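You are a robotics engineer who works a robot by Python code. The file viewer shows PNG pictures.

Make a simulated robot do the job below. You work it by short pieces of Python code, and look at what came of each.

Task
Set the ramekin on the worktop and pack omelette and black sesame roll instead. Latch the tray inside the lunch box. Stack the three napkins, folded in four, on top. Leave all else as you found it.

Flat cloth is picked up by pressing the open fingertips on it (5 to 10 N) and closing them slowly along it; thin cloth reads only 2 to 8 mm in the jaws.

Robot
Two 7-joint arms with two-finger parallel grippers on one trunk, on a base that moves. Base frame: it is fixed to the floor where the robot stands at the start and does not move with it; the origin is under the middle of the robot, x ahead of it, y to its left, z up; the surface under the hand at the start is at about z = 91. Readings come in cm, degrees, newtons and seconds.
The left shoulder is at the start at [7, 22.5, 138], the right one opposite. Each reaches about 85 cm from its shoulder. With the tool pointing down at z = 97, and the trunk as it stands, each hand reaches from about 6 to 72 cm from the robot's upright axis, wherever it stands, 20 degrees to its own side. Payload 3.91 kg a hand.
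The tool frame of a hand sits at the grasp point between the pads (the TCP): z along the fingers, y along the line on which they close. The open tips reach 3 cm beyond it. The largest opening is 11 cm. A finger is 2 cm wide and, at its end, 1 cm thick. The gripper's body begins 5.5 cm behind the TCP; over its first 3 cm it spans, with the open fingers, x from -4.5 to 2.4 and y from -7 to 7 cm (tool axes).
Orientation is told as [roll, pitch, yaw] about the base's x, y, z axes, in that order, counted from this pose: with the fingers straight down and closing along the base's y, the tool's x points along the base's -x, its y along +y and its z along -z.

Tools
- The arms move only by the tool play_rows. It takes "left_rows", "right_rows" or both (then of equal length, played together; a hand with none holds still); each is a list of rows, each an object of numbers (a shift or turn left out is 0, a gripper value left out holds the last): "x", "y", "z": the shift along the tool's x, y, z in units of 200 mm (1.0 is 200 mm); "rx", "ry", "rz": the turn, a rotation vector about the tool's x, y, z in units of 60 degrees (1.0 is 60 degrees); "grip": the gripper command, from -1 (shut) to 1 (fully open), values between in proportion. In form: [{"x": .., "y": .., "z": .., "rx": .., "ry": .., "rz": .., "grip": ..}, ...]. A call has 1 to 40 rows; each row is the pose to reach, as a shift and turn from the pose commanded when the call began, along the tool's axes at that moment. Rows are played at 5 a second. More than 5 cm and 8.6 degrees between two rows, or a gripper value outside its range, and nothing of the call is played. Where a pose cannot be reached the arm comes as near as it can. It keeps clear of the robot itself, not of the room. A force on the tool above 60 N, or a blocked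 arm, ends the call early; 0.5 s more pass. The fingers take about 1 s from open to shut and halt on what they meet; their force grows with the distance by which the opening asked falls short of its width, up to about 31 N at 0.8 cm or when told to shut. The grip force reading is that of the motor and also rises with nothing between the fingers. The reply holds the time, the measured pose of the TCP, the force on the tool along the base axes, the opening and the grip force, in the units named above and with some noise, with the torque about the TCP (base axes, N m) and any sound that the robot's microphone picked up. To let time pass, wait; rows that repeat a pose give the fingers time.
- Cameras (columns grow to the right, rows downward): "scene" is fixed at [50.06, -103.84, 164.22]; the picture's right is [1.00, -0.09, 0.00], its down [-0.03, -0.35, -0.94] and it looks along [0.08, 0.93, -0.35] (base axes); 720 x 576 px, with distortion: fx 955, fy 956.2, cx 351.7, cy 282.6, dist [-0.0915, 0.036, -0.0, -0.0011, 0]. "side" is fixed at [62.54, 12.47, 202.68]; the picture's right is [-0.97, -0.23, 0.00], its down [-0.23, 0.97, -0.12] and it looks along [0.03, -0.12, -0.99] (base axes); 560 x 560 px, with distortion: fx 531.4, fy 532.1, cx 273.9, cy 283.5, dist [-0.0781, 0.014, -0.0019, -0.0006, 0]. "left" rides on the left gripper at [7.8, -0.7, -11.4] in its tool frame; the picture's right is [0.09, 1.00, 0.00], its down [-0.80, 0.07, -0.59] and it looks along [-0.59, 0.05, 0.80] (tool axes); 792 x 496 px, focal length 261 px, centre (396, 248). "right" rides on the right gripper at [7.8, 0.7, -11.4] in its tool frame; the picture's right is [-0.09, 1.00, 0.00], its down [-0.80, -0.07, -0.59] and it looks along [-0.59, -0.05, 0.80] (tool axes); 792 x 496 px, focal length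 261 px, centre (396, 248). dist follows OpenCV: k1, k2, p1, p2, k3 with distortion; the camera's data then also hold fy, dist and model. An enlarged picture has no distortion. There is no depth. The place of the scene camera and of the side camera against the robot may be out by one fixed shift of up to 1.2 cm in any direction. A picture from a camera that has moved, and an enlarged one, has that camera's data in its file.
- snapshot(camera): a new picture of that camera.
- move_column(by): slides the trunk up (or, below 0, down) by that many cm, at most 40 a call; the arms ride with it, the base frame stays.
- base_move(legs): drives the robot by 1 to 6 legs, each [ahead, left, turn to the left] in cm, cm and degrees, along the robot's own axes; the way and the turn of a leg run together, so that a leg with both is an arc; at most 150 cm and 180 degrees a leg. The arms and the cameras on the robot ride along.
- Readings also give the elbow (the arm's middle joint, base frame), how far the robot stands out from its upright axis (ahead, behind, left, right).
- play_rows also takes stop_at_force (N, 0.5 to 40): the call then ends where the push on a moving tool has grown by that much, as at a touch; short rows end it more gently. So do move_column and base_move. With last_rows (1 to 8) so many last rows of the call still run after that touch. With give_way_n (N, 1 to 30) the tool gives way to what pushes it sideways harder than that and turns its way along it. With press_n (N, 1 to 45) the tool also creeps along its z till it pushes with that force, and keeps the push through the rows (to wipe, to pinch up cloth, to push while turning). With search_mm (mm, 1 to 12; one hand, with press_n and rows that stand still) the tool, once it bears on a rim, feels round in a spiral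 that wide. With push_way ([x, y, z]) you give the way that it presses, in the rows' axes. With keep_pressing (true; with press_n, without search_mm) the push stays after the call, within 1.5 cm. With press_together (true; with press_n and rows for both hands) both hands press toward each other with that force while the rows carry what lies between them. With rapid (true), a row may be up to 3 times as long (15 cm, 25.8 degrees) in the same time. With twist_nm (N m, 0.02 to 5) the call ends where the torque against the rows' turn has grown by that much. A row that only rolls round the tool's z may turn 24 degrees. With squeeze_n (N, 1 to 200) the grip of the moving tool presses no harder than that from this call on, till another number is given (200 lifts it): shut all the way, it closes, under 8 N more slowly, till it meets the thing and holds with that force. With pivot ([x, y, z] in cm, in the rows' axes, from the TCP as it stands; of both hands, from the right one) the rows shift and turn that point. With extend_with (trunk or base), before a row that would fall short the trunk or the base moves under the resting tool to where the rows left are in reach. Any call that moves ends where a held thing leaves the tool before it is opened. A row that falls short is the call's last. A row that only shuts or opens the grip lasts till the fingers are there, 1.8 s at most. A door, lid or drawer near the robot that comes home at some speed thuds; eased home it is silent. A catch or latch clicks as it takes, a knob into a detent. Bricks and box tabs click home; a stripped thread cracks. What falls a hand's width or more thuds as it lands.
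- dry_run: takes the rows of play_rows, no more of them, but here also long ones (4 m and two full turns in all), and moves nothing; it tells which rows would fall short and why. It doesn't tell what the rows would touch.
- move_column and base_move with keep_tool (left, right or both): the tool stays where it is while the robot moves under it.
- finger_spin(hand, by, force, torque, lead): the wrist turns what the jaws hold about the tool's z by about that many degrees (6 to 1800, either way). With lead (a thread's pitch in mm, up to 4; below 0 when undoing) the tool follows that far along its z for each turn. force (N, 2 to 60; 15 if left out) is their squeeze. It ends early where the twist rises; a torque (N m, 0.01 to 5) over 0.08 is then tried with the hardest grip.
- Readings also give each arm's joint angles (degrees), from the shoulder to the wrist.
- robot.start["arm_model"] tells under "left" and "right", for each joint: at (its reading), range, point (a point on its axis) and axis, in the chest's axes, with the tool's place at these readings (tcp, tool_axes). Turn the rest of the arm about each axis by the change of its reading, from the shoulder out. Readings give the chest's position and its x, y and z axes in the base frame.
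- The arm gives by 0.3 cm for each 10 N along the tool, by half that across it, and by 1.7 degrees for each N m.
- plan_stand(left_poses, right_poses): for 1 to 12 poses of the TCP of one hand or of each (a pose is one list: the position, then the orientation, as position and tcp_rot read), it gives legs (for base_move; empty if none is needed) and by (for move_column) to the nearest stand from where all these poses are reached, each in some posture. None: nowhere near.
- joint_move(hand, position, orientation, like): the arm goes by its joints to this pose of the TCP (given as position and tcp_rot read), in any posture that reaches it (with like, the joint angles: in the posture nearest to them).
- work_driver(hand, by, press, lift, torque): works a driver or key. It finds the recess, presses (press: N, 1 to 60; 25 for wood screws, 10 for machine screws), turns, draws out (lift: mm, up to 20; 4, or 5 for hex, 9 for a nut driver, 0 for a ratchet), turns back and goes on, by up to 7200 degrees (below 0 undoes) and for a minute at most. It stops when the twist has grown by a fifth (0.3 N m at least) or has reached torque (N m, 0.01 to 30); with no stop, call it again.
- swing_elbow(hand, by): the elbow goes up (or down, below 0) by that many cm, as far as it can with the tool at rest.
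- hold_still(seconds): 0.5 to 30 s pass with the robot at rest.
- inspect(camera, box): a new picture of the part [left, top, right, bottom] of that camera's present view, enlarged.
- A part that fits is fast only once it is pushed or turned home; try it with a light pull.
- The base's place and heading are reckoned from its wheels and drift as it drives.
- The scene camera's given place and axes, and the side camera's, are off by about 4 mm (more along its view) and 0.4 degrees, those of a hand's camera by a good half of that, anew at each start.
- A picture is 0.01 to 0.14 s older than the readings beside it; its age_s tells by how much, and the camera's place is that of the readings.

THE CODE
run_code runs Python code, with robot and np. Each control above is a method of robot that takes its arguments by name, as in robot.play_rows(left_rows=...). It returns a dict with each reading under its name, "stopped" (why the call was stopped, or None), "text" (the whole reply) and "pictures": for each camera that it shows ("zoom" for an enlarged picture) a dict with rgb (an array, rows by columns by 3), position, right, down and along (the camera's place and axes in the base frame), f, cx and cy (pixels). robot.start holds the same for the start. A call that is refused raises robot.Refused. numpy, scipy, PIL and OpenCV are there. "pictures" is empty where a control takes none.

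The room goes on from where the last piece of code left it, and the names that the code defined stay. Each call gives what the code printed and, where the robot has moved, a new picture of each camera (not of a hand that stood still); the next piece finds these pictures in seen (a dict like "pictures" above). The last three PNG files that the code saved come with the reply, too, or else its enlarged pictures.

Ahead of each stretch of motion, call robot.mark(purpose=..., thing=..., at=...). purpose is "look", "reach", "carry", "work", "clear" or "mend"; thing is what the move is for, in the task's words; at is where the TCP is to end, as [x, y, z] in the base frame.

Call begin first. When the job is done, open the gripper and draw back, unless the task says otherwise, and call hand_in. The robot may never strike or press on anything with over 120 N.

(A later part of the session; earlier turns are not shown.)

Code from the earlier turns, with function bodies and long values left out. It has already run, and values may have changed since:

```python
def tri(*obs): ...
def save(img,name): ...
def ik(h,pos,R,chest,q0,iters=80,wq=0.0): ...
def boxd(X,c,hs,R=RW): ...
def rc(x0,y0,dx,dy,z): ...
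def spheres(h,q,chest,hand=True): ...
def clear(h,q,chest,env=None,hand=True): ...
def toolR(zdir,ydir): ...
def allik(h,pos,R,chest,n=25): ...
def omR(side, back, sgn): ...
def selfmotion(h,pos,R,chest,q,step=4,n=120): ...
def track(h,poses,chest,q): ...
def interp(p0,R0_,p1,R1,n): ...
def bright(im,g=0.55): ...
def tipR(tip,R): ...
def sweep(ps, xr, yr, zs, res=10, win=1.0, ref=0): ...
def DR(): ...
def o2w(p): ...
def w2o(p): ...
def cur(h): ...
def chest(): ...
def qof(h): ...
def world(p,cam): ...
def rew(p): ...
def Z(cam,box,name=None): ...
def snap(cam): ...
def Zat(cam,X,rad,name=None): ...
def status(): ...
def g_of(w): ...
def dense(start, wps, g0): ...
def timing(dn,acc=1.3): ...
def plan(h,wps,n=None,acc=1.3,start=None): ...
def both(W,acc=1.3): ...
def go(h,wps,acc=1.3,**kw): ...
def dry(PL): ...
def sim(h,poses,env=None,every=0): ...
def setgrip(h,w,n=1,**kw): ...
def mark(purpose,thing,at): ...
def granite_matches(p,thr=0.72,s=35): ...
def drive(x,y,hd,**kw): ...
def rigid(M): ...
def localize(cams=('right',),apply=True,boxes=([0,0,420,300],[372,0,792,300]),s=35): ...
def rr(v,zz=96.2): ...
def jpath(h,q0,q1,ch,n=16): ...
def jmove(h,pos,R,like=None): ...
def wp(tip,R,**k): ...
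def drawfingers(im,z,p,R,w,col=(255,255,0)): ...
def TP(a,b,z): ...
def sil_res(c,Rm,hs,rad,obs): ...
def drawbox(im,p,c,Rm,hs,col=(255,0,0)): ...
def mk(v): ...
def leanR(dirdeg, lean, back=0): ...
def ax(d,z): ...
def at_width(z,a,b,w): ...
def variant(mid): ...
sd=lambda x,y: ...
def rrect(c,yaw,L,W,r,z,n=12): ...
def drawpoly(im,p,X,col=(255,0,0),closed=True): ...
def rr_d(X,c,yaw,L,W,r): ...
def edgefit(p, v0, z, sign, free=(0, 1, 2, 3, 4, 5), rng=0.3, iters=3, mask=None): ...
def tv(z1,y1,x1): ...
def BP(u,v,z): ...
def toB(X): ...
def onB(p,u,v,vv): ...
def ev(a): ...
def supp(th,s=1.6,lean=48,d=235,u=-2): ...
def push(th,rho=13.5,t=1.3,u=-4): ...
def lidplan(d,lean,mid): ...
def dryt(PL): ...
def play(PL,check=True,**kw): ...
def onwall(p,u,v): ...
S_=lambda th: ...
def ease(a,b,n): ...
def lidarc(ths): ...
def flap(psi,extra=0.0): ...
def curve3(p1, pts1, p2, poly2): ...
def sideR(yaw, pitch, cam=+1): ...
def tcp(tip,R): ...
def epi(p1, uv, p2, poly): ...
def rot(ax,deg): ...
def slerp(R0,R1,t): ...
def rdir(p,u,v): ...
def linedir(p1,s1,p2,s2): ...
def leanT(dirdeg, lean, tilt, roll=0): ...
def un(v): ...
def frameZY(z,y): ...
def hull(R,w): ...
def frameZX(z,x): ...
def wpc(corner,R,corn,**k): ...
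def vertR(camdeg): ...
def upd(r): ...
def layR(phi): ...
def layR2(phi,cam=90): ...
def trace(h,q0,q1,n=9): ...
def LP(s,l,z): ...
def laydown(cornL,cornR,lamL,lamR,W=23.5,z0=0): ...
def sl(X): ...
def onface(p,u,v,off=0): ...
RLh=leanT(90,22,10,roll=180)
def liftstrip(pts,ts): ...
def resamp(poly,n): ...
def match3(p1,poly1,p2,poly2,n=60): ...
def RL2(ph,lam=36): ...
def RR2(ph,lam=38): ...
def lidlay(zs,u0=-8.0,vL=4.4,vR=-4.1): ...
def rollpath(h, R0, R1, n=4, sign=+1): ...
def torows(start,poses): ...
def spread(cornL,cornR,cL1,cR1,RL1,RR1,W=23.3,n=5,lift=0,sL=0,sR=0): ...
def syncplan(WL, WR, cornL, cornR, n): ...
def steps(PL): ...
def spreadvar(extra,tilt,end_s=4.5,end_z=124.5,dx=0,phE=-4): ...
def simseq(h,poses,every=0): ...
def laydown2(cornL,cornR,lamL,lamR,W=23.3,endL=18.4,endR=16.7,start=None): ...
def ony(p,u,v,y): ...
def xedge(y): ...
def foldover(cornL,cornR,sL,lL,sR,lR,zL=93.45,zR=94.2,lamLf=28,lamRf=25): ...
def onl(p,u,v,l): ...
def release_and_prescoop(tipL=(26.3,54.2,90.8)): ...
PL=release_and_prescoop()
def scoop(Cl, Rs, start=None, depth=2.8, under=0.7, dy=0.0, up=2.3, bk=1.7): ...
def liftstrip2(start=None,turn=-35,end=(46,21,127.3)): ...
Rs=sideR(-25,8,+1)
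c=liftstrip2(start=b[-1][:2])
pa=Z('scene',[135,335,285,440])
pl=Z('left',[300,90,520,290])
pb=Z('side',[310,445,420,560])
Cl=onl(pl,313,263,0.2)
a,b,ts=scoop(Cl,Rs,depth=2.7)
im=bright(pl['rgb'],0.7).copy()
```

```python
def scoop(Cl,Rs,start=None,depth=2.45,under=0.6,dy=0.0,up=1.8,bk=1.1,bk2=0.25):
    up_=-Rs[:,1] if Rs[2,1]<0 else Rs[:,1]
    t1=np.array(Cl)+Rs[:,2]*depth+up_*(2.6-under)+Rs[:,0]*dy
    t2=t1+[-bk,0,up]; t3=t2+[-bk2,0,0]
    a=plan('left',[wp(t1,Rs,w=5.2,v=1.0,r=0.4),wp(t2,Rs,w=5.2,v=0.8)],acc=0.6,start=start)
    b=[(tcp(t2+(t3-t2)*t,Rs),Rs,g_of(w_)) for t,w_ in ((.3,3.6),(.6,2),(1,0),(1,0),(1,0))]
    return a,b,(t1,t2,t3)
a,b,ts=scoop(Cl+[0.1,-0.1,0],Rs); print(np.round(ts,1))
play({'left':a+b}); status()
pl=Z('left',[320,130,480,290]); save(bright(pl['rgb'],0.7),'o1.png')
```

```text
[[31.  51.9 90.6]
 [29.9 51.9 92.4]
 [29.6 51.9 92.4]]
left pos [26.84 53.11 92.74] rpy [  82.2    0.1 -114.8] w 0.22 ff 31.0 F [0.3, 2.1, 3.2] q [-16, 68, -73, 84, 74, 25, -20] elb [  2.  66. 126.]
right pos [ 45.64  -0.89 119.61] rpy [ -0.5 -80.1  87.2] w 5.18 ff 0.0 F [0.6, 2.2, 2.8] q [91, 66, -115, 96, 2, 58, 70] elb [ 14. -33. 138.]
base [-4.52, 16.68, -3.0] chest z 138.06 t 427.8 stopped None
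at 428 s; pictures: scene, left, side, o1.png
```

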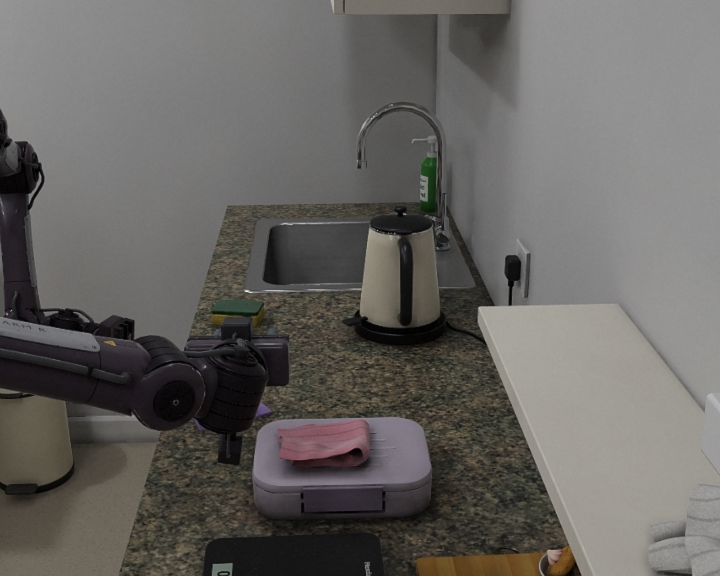

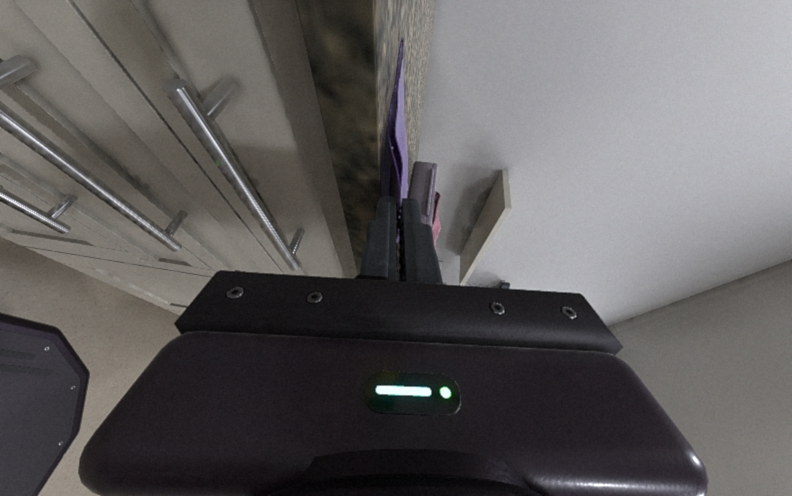

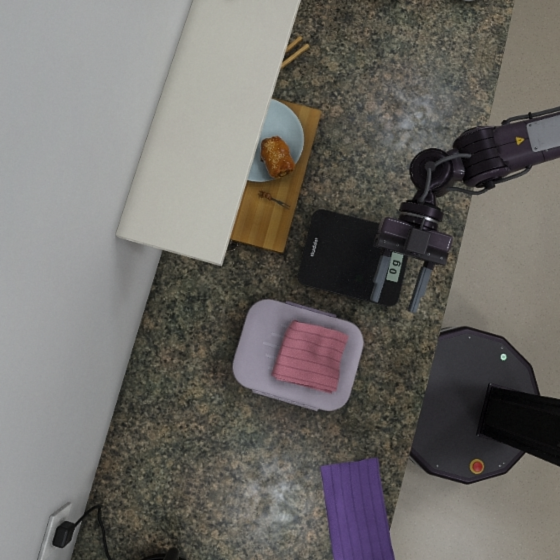

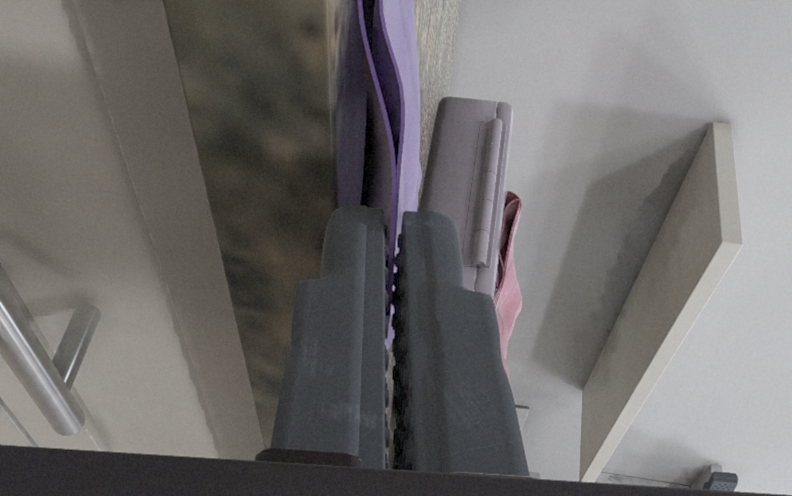

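```python
c=liftstrip2(turn=-30,end=(46.5,20.5,128.3)); sim('left',c)
mark('carry','purple napkin, folded in two',c[-1][0])
play({'left':c}); status()
pa=Z('scene',[180,190,340,380]); pr=Z('right',[280,40,520,260]); pb=Z('side',[335,365,435,465]); pl=Z('left',[290,90,510,290])
save(bright(pa['rgb'],0.6),'o1.png'); save(bright(pr['rgb'],0.6),'o2.png'); save(bright(pl['rgb'],0.7),'o3.png')
```

```text
sim left 35 rows; end q [ 111.   34.  -88.   88.  -84.   32. -149.] maxerr 0.01 clear (4.0, 'top', 'body', 5)
left pos [ 46.65  21.76 131.05] rpy [-10.5  21.8  56. ] w 0.22 ff 31.4 F [0.9, 2.0, 0.7] q [121, 35, -101, 91, -74, 39, -144] elb [ 26.  53. 151.]
right pos [ 45.64  -1.03 119.6 ] rpy [ -0.5 -80.2  87.2] w 5.18 ff 0.0 F [1.3, 1.0, 2.8] q [91, 66, -115, 96, 2, 58, 70] elb [ 14. -33. 138.]
base [-4.52, 16.68, -3.0] chest z 137.98 t 435.8 stopped None
at 437 s; pictures: scene, left, side, o1.png, o2.png, o3.png
```

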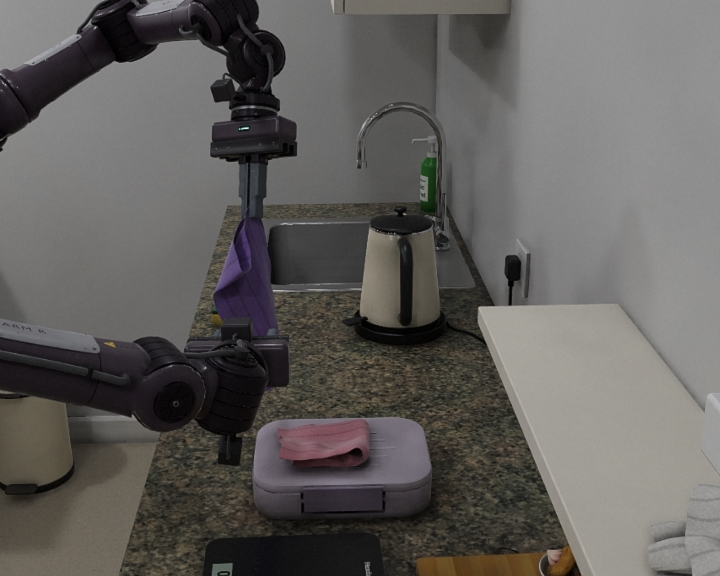

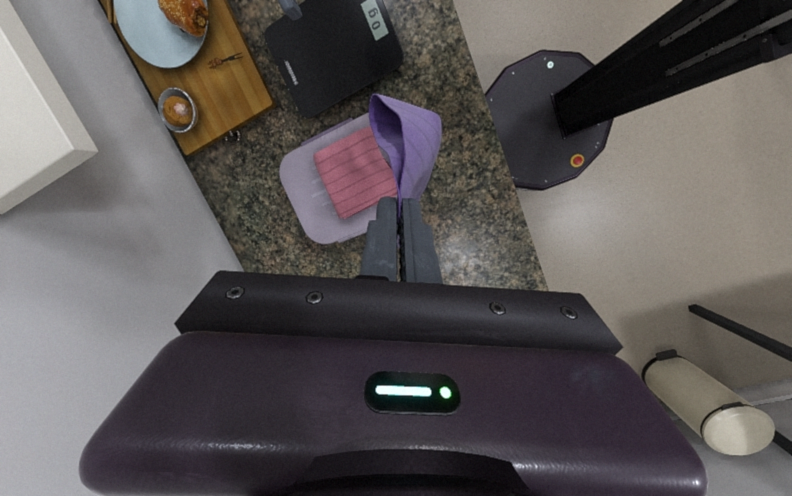

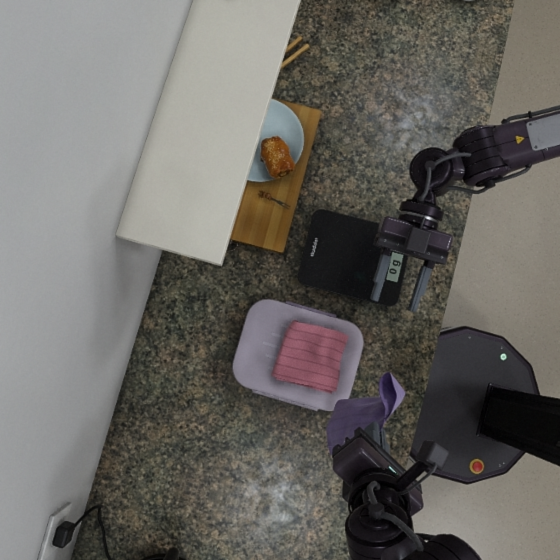

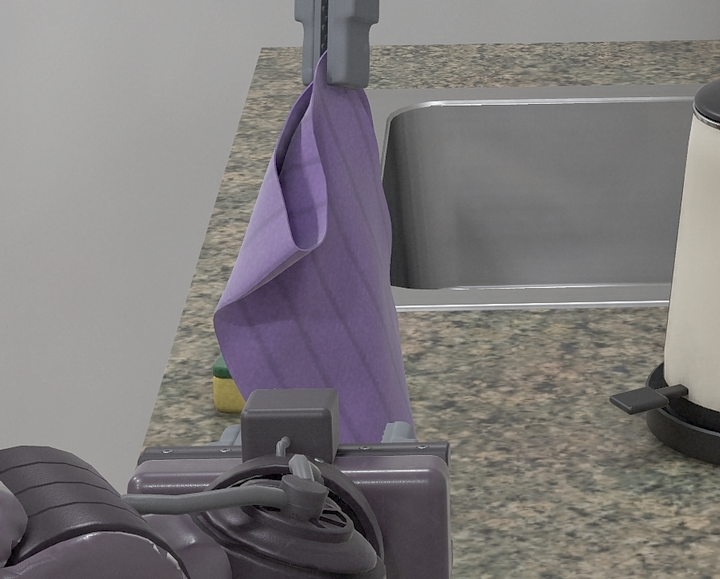

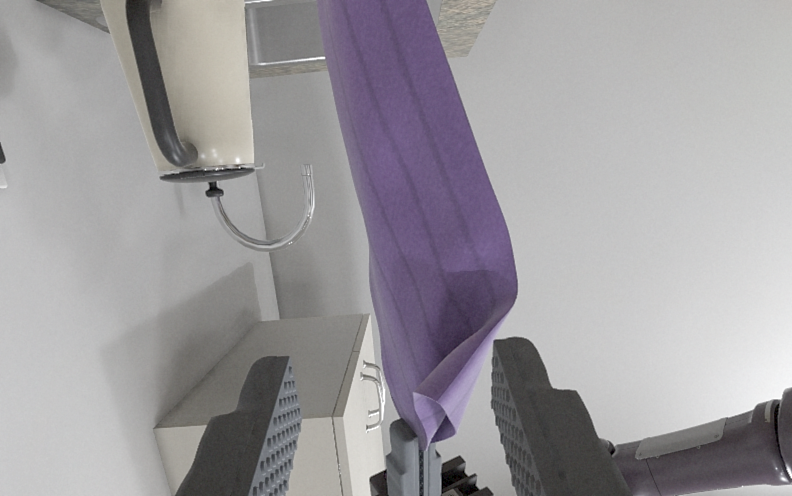

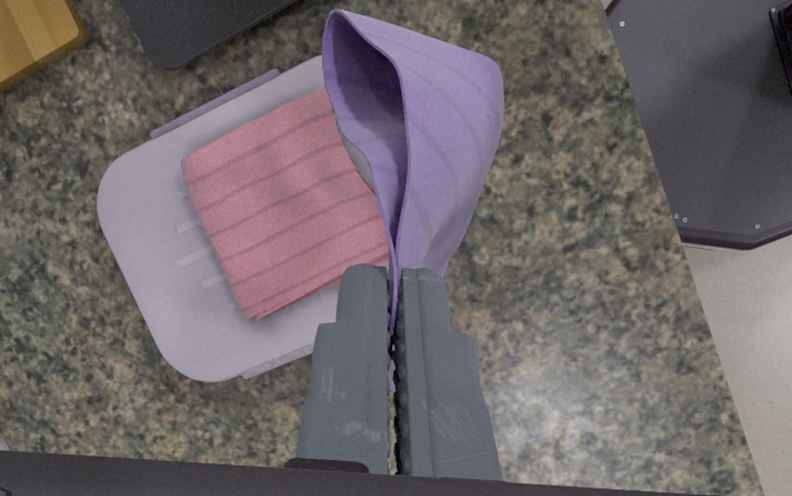

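```python
pa=Z('scene',[205,205,285,305]); pl=Z('left',[345,85,455,215]); pb=Z('side',[360,365,420,435]); pr=Z('right',[385,160,470,245])
save(bright(pa['rgb'],0.6),'o1.png'); save(bright(pl['rgb'],0.6),'o2.png'); save(bright(pb['rgb'],0.7),'o3.png')
```

```text
at 437 s; pictures: o1.png, o2.png, o3.png
```

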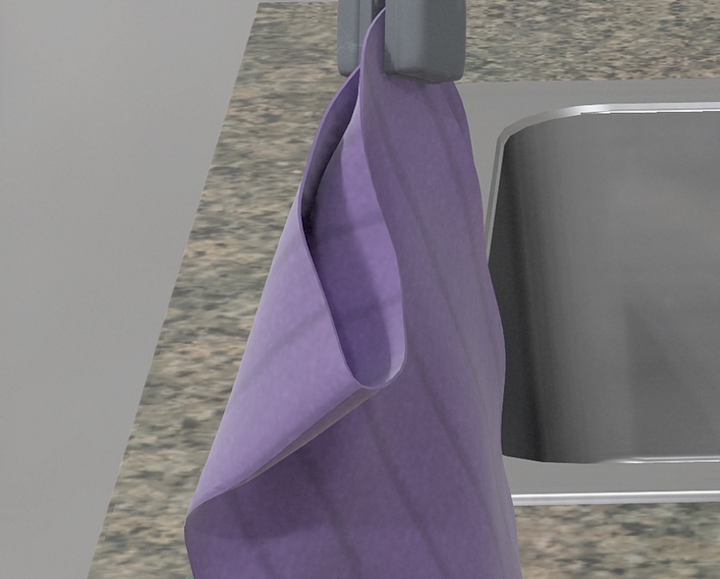

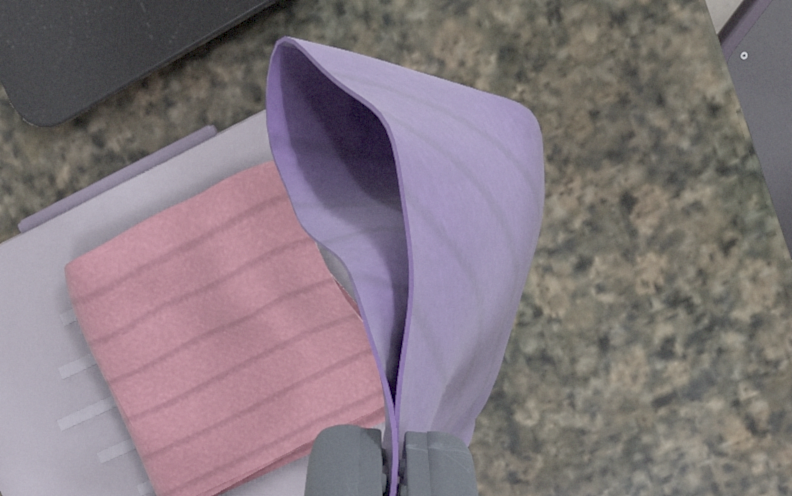

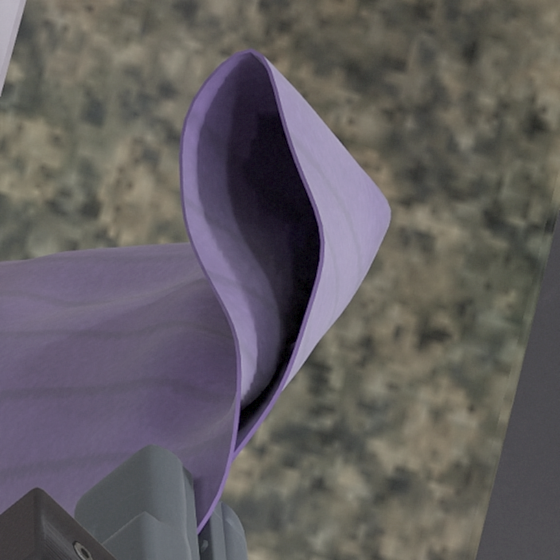

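```python
A_s=[(383,10),(367,35),(360,70),(360,120),(375,190),(397,260),(405,340),(398,372),(375,388)]
A_b=[(200,528),(218,495),(233,455),(240,385),(228,320),(192,245),(181,165),(195,100),(248,51)]
B_s=[(360,70),(335,98),(312,150),(299,205),(308,250),(330,310),(345,362),(360,385),(375,388)]
B_b=[(233,455),(270,410),(297,360),(318,285),(322,235),(295,165),(277,95),(265,58),(248,51)]
LA=match3(pa,A_s[2:],pb,A_b[2:]); LB=match3(pa,B_s,pb,B_b)
al=lambda L: np.r_[0,np.cumsum(np.linalg.norm(np.diff(L,axis=0),axis=1))]
print(LA[::10].round(2),al(LA)[-1]); print(LB[::10].round(2),al(LB)[-1])
tipL_,e_=tri((pa,375,388),(pb,250,51),(pl,287,38)); print('loop tip',tipL_,e_)
print('knee',tri((pa,187,525),(pb,391,212),(pl,535,115)))
p,R=cur('left'); print(((LA[0]-p)@R).round(2))
```

```text
[[ 45.42  19.36 128.97]
 [ 45.44  18.21 128.5 ]
 [ 45.6   17.31 127.43]
 [ 45.9   16.63 126.33]
 [ 46.2   15.79 125.29]
 [ 46.3   14.89 124.27]
 [ 46.13  13.55 123.69]] 9.503921362843457
[[ 45.36  19.36 128.91]
 [ 44.64  18.37 128.12]
 [ 44.16  17.17 127.15]
 [ 44.07  15.83 126.87]
 [ 44.32  14.82 125.95]
 [ 44.74  13.72 124.97]
 [ 45.19  12.59 124.01]] 9.528314049703145
loop tip [ 45.5   12.38 123.75] [0.2  0.14 0.13]
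knee (array([ 41.22,  14.87, 119.67]), array([0.04, 0.11, 0.12]))
[1.72 0.22 2.93]
at 437 s; pictures: none, as the robot has not moved
```

```python
Mp=np.array([45.5,12.42,123.8]); nn=un([-0.76,-0.38,0.52]); zg=un([-0.39,0.9,-0.18]); yg=un(nn-zg*(nn@zg))
Rg=frameZY(zg,yg)
if Rg[2,0]>0: Rg=frameZY(zg,-yg)
print(Rg.round(2))
cornM=np.array([0.0,0,0.45])
w1=wpc(Mp,Rg,cornM,w=5.0,v=1.0); w0=wpc(Mp-Rg[:,2]*4.5,Rg,cornM,w=5.0,v=2,r=2)
print(((LA-w1['p'])@Rg)[::-8][:4].round(2)); print(((LB-w1['p'])@Rg)[::-8][:4].round(2))
PL={'right':plan('right',[w0,w1],acc=0.8)}; sim('right',PL['right'])
mark('reach','purple napkin: the end of its fold',w1['p'])
play(PL); status()
pr=Z('right',[310,130,490,290]); pb=Z('side',[350,345,430,435]); pl=Z('left',[330,60,470,215])
save(bright(pr['rgb'],0.6),'o1.png'); save(bright(pb['rgb'],0.7),'o2.png'); save(bright(pl['rgb'],0.6),'o3.png')
```

```text
[[-0.41 -0.83 -0.39]
 [-0.35 -0.26  0.9 ]
 [-0.85  0.5  -0.18]]
[[ 0.04 -0.16  0.57]
 [-0.43 -0.8   1.17]
 [-1.36 -1.02  1.93]
 [-2.13 -0.9   2.64]]
[[ 0.05 -0.08  0.53]
 [-0.38  0.53  0.95]
 [-1.23  0.93  1.82]
 [-2.06  1.37  2.62]]
sim right 11 rows; end q [  91.   40. -105.   83.  -12.   72.   96.] maxerr 0.01 clear (15.3, 'shelf', 'j6', 6)
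left pos [ 46.67  21.88 131.06] rpy [-10.5  21.8  56. ] w 0.22 ff 30.7 F [0.9, 1.3, 0.3] q [121, 35, -101, 91, -74, 39, -144] elb [ 26.  53. 151.]
right pos [ 45.67  12.13 123.84] rpy [ 70.  -57.8  40.4] w 5.18 ff 0.0 F [0.9, 2.2, 2.0] q [90, 40, -104, 83, -14, 72, 94] elb [ 25. -25. 138.]
base [-4.52, 16.68, -3.0] chest z 137.98 t 439.6 stopped None
at 440 s; pictures: scene, right, side, o1.png, o2.png, o3.png
```

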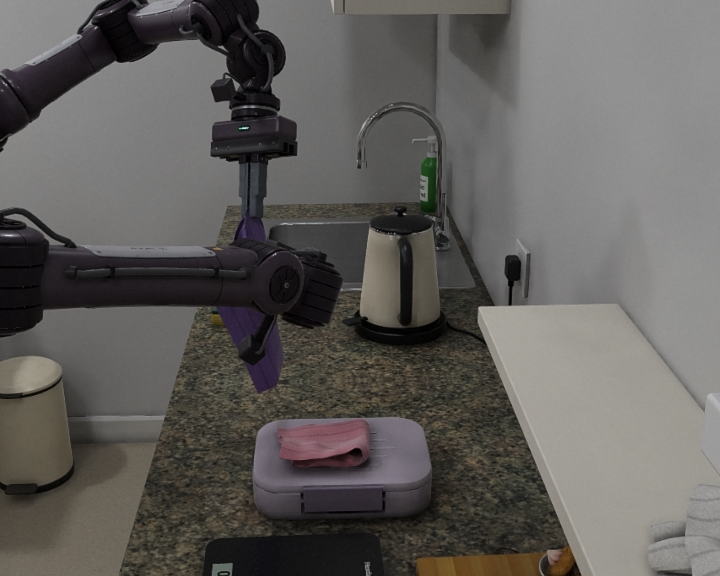

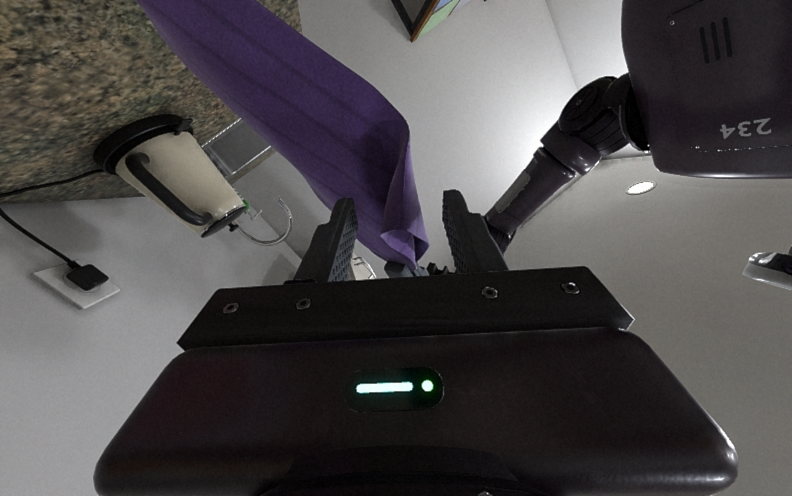

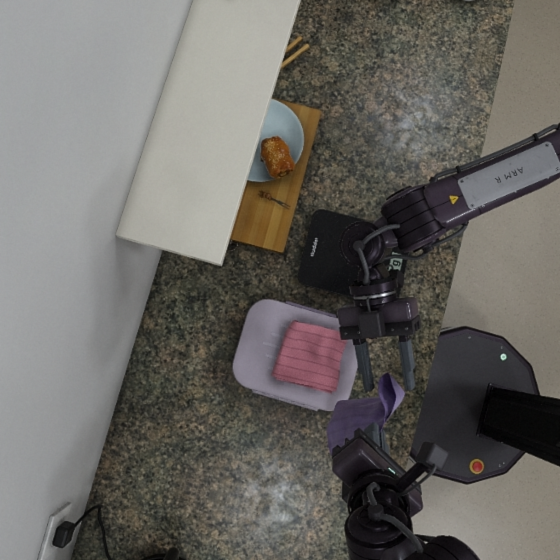

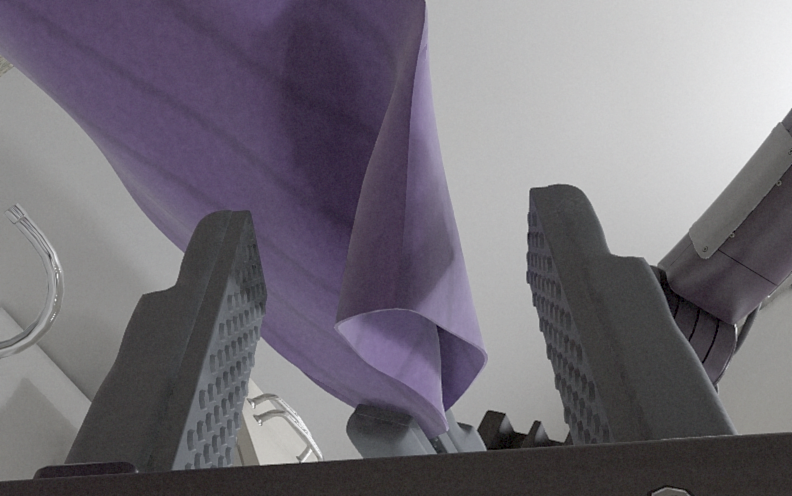

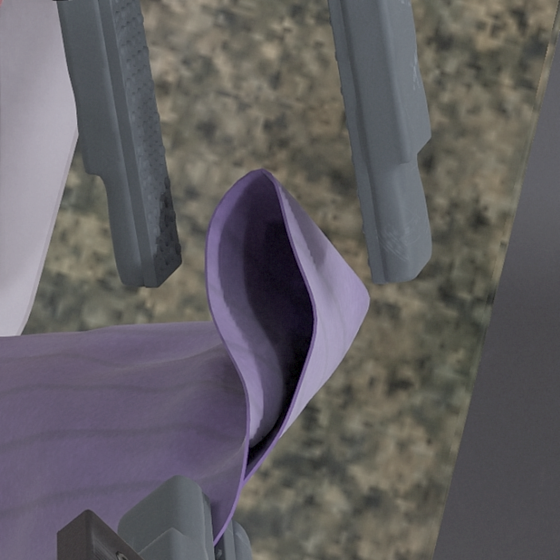

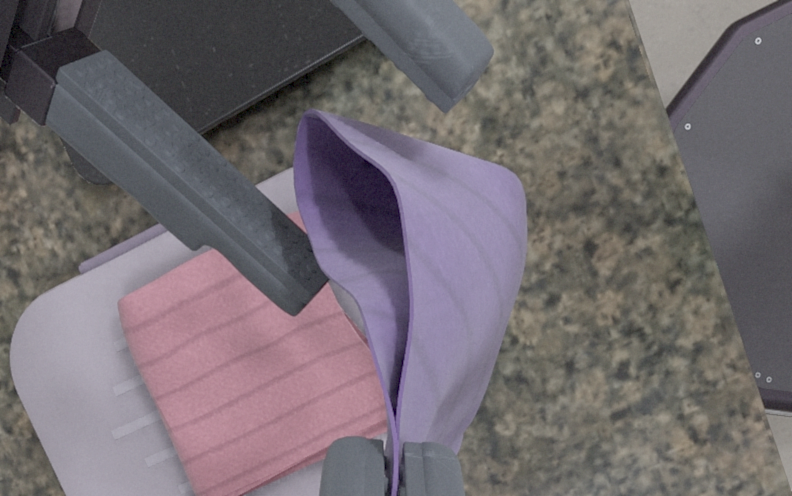

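```python
setgrip('right',0,2); status()
pa=Z('scene',[262,400,392,490]); pb=Z('side',[260,310,360,405])
save(bright(pa['rgb'],0.7),'o1.png'); save(bright(pb['rgb'],0.8),'o2.png')
```

```text
left pos [ 46.67  21.86 131.06] rpy [-10.5  21.8  56. ] w 0.22 ff 30.9 F [0.8, 1.4, 0.4] q [121, 35, -101, 91, -74, 39, -144] elb [ 26.  53. 151.]
right pos [ 45.69  12.1  123.8 ] rpy [ 70.2 -57.8  40.2] w 0.22 ff 31.5 F [-0.1, 2.0, 2.1] q [90, 40, -104, 83, -14, 72, 94] elb [ 25. -25. 138.]
base [-4.52, 16.68, -3.0] chest z 137.98 t 440.9 stopped None
at 441 s; pictures: scene, right, side, o1.png, o2.png
```

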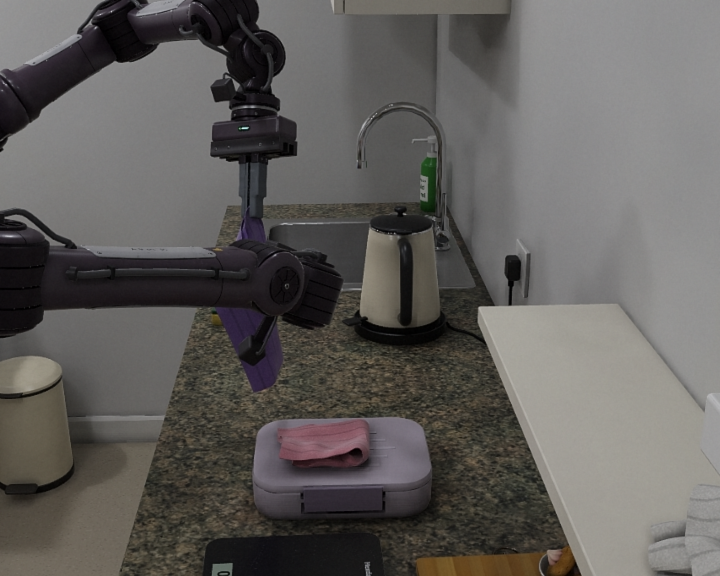

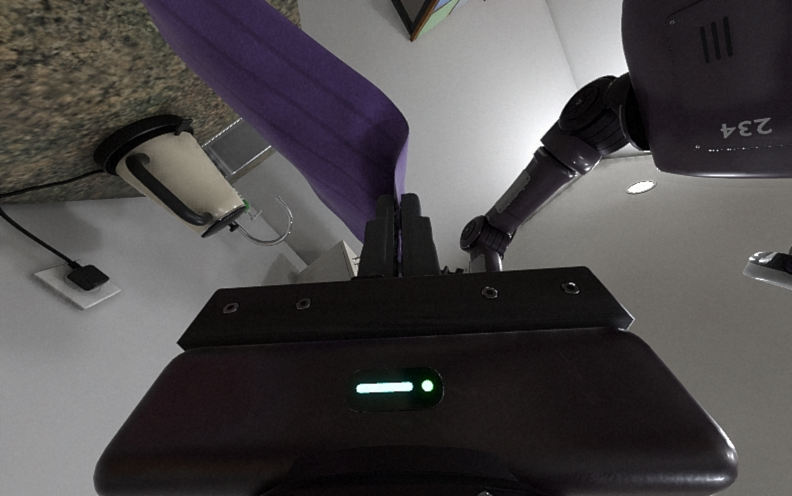

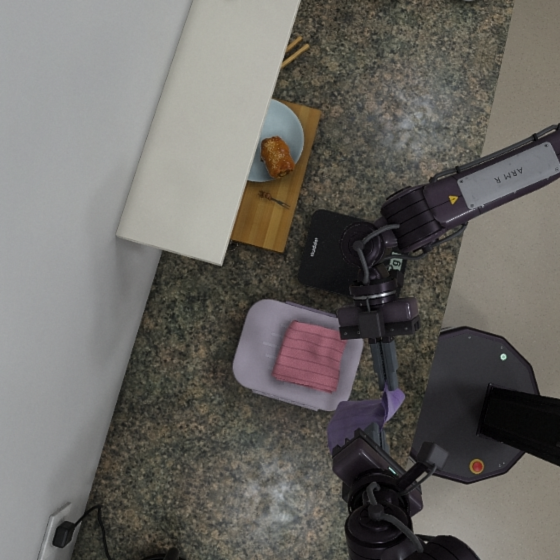

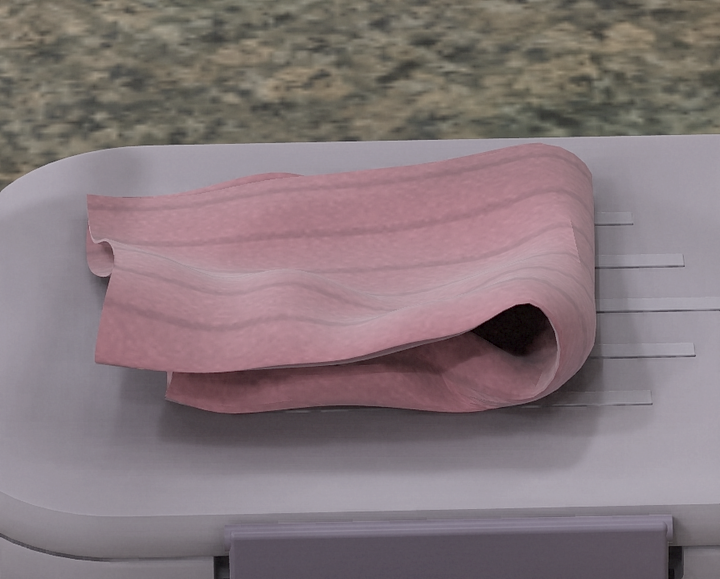

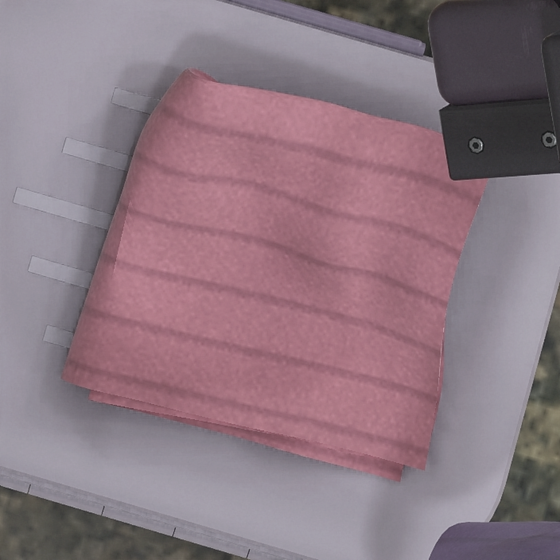

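```python
def stripspread(z,u0=-8.0,vL=4.35,vR=-4.05):
    tipc=np.array([0,0,3.])
    WL,WR=spread(tipc,tipc,BP(u0,vL,z),BP(u0,vR,z),RL2(10),RR2(10),n=3)
    return syncplan(WL,WR,tipc,tipc,13)
PL=stripspread(124.2); steps(PL); sim('left',PL['left']); sim('right',PL['right'])
print([round(float(np.linalg.norm(a[0]+a[1]@[0,0,0.5]-b[0]-b[1]@[0,0,0.5])),1) for a,b in zip(PL['left'],PL['right'])]); print(dryt(PL))
```

```text
rolls -23 -25 L0 8.0
left max step 0.57 2.78
right max step 0.64 5.64
sim left 13 rows; end q [ 107.   44.  -94.   99.  -58.   24. -117.] maxerr 0.02 clear (28.8, 'shelf', 'body', 11)
sim right 13 rows; end q [ 128.   43. -124.  103.  -33.   33.   74.] maxerr 0.0 clear (16.5, 'shelf', 'j6', 0)
[11.4, 11.3, 11.1, 11.0, 10.8, 10.8, 10.8, 10.8, 10.9, 11.1, 11.3, 11.4, 11.4]
every row is in reach
at 441 s; pictures: scene, side
```

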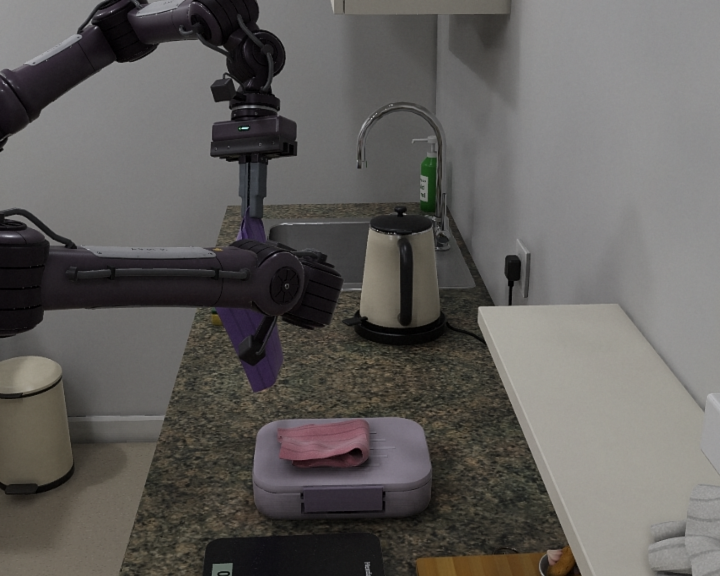

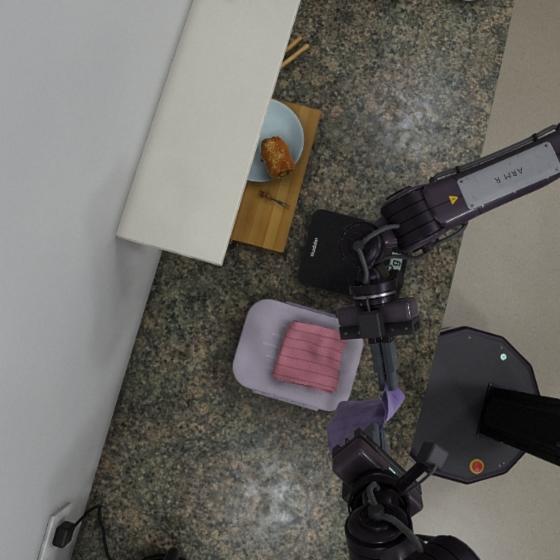

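```python
mark('carry','purple napkin, to the top of the pink one',PL['left'][-1][0])
play(PL); status()
pa=Z('scene',[200,250,400,490]); pl=Z('left',[290,0,510,220]); pr=Z('right',[290,0,510,220])
save(bright(pa['rgb'],0.6),'o1.png'); save(bright(pl['rgb'],0.7),'o2.png'); save(bright(pr['rgb'],0.7),'o3.png')
```

```text
left pos [ 49.45  19.55 126.65] rpy [-12.5  35.2  79.5] w 0.21 ff 31.3 F [0.0, 2.7, 2.3] q [108, 43, -96, 99, -56, 24, -116] elb [ 26.  57. 145.]
right pos [ 48.73   7.76 126.6 ] rpy [-12.8 -37.1  95. ] w 0.22 ff 30.4 F [-0.4, -0.2, 0.7] q [128, 42, -124, 103, -33, 32, 74] elb [ 20. -26. 152.]
base [-4.52, 16.68, -3.0] chest z 138.04 t 444.8 stopped None
at 445 s; pictures: scene, right, left, side, o1.png, o2.png, o3.png
```

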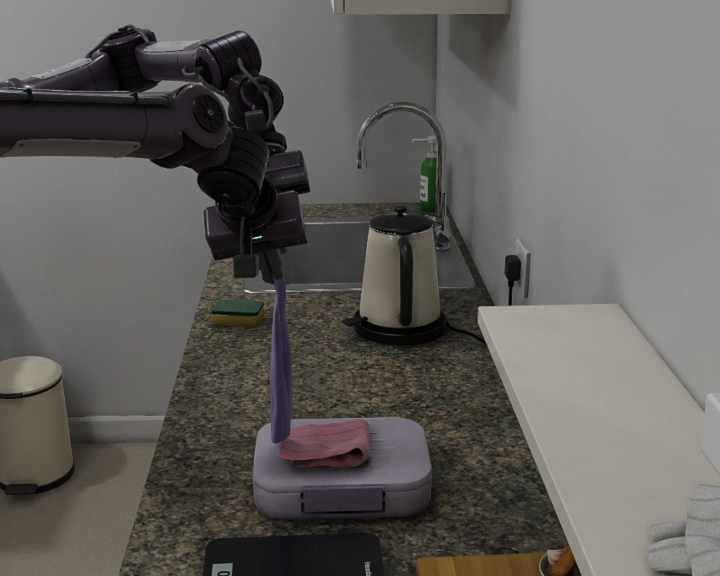

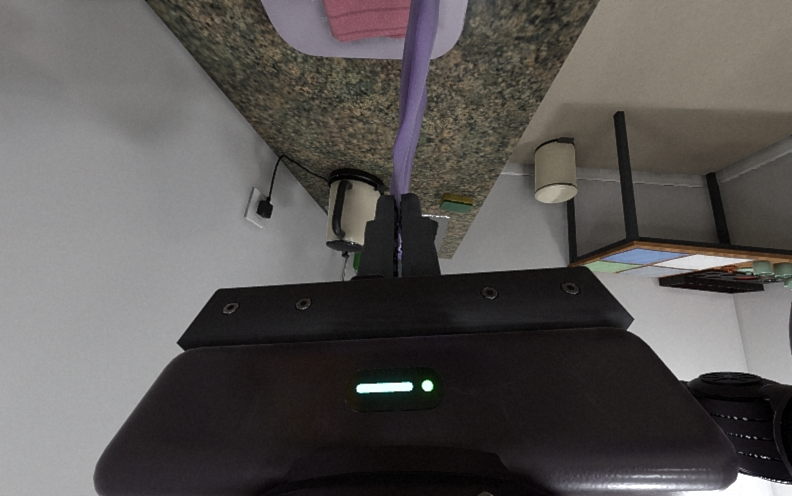

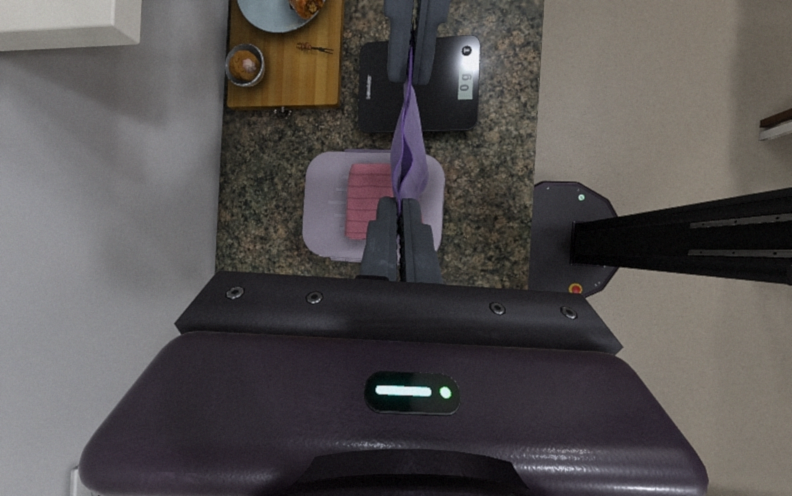

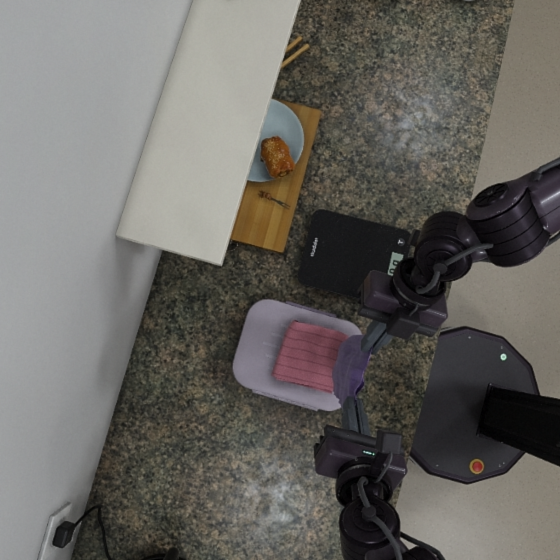

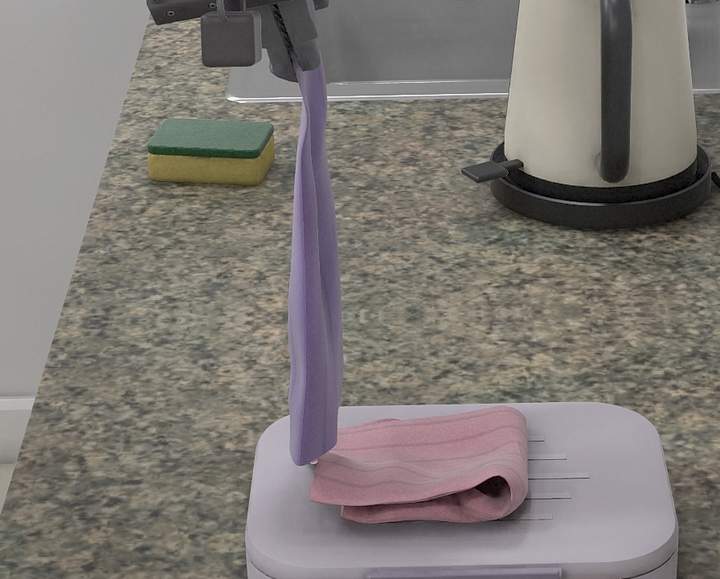

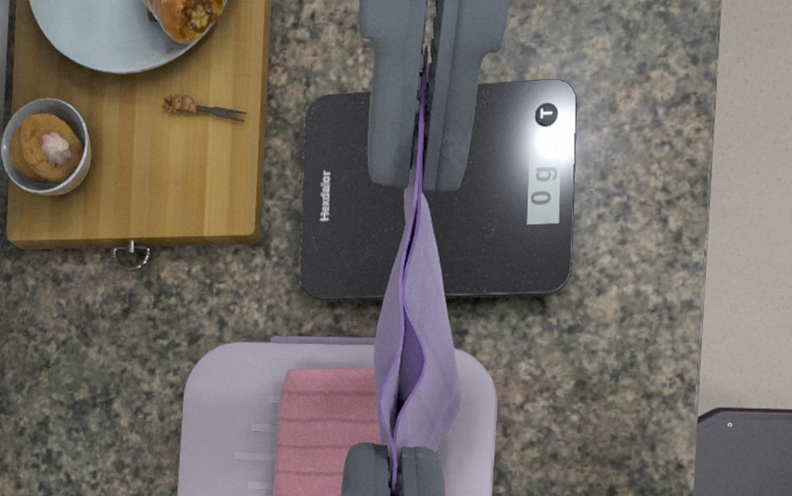

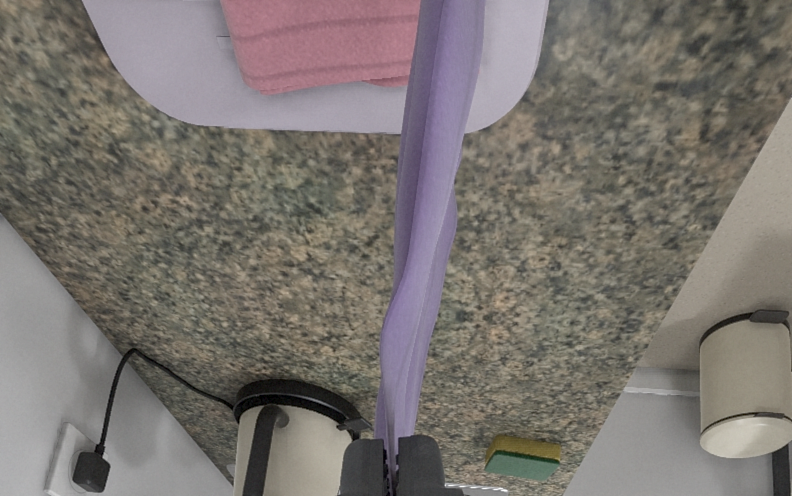

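```python
for nm,uv,v in [('free end fold side',(300,465),-5.8),('free end',(336,445),0),('pink near right',(311,500),-5.3),('pink loop top',(497,477),-5.3),('pink far left top',(508,406),5.3),('pink mid',(420,505),-5.3)]:
    print(nm,onB(pa,*uv,v))
```

```text
free end fold side [ -8.79  -5.8  101.13]
free end [-7.07  0.   99.04]
pink near right [-8.29 -5.3  98.61]
pink loop top [ 2.07 -5.3  99.85]
pink far left top [ 3.06  5.3  98.48]
pink mid [-2.23 -5.3  98.16]
at 445 s; pictures: none, as the robot has not moved
```

```python
def lidlay2(zs,u0,rise=0.8,vL=4.35,vR=-4.05):
    path=[(u0,23.7,1.3,0.8),(u0+3.3,20.0,1.3,2),(u0+8.7,15.4+rise*0.4,1.5,2),(u0+14.0,11.8+rise,1.5,0)]
    ph=[10,14,20,28]
    WL=[wp(BP(u,vL,zs+h),RL2(p_),w=0,v=v,r=r_) for (u,h,v,r_),p_ in zip(path,ph)]
    WR=[wp(BP(u,vR,zs+h),RR2(p_),w=0,v=v,r=r_) for (u,h,v,r_),p_ in zip(path,ph)]
    return both({'left':WL,'right':WR},acc=0.6)
PL=lidlay2(98.2,-7.0); steps(PL); sim('left',PL['left']); sim('right',PL['right'])
mark('carry','purple napkin: lower half onto the pink one',PL['left'][-1][0])
play(PL); status()
pa=Z('scene',[255,360,415,490]); pb=Z('side',[240,300,370,420]); pl=Z('left',[330,30,600,250])
save(bright(pa['rgb'],0.6),'o1.png'); save(bright(pb['rgb'],0.7),'o2.png'); save(bright(pl['rgb'],0.7),'o3.png')
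```

```text
left max step 1.46 1.94
right max step 1.46 1.95
sim left 16 rows; end q [  92.   31. -105.   73.  -32.   15. -139.] maxerr 0.02 clear (16.4, 'box', 'body', 15)
sim right 16 rows; end q [ 104.   29. -129.   75.  -12.   21.   56.] maxerr 0.02 clear (5.8, 'shelf', 'body', 15)
left pos [ 63.63  18.81 112.92] rpy [-33.4  31.4  68.1] w 0.21 ff 30.4 F [-1.1, 3.0, 4.9] q [92, 31, -105, 73, -32, 14, -139] elb [ 31.  52. 138.]
right pos [ 63.01   6.91 112.86] rpy [-33.8 -33.1 107. ] w 0.22 ff 31.2 F [-0.6, 1.3, 0.4] q [101, 30, -124, 75, -16, 21, 53] elb [ 27. -21. 142.]
base [-4.52, 16.68, -3.0] chest z 138.09 t 448.6 stopped None
at 449 s; pictures: scene, right, left, side, o1.png, o2.png, o3.png
```

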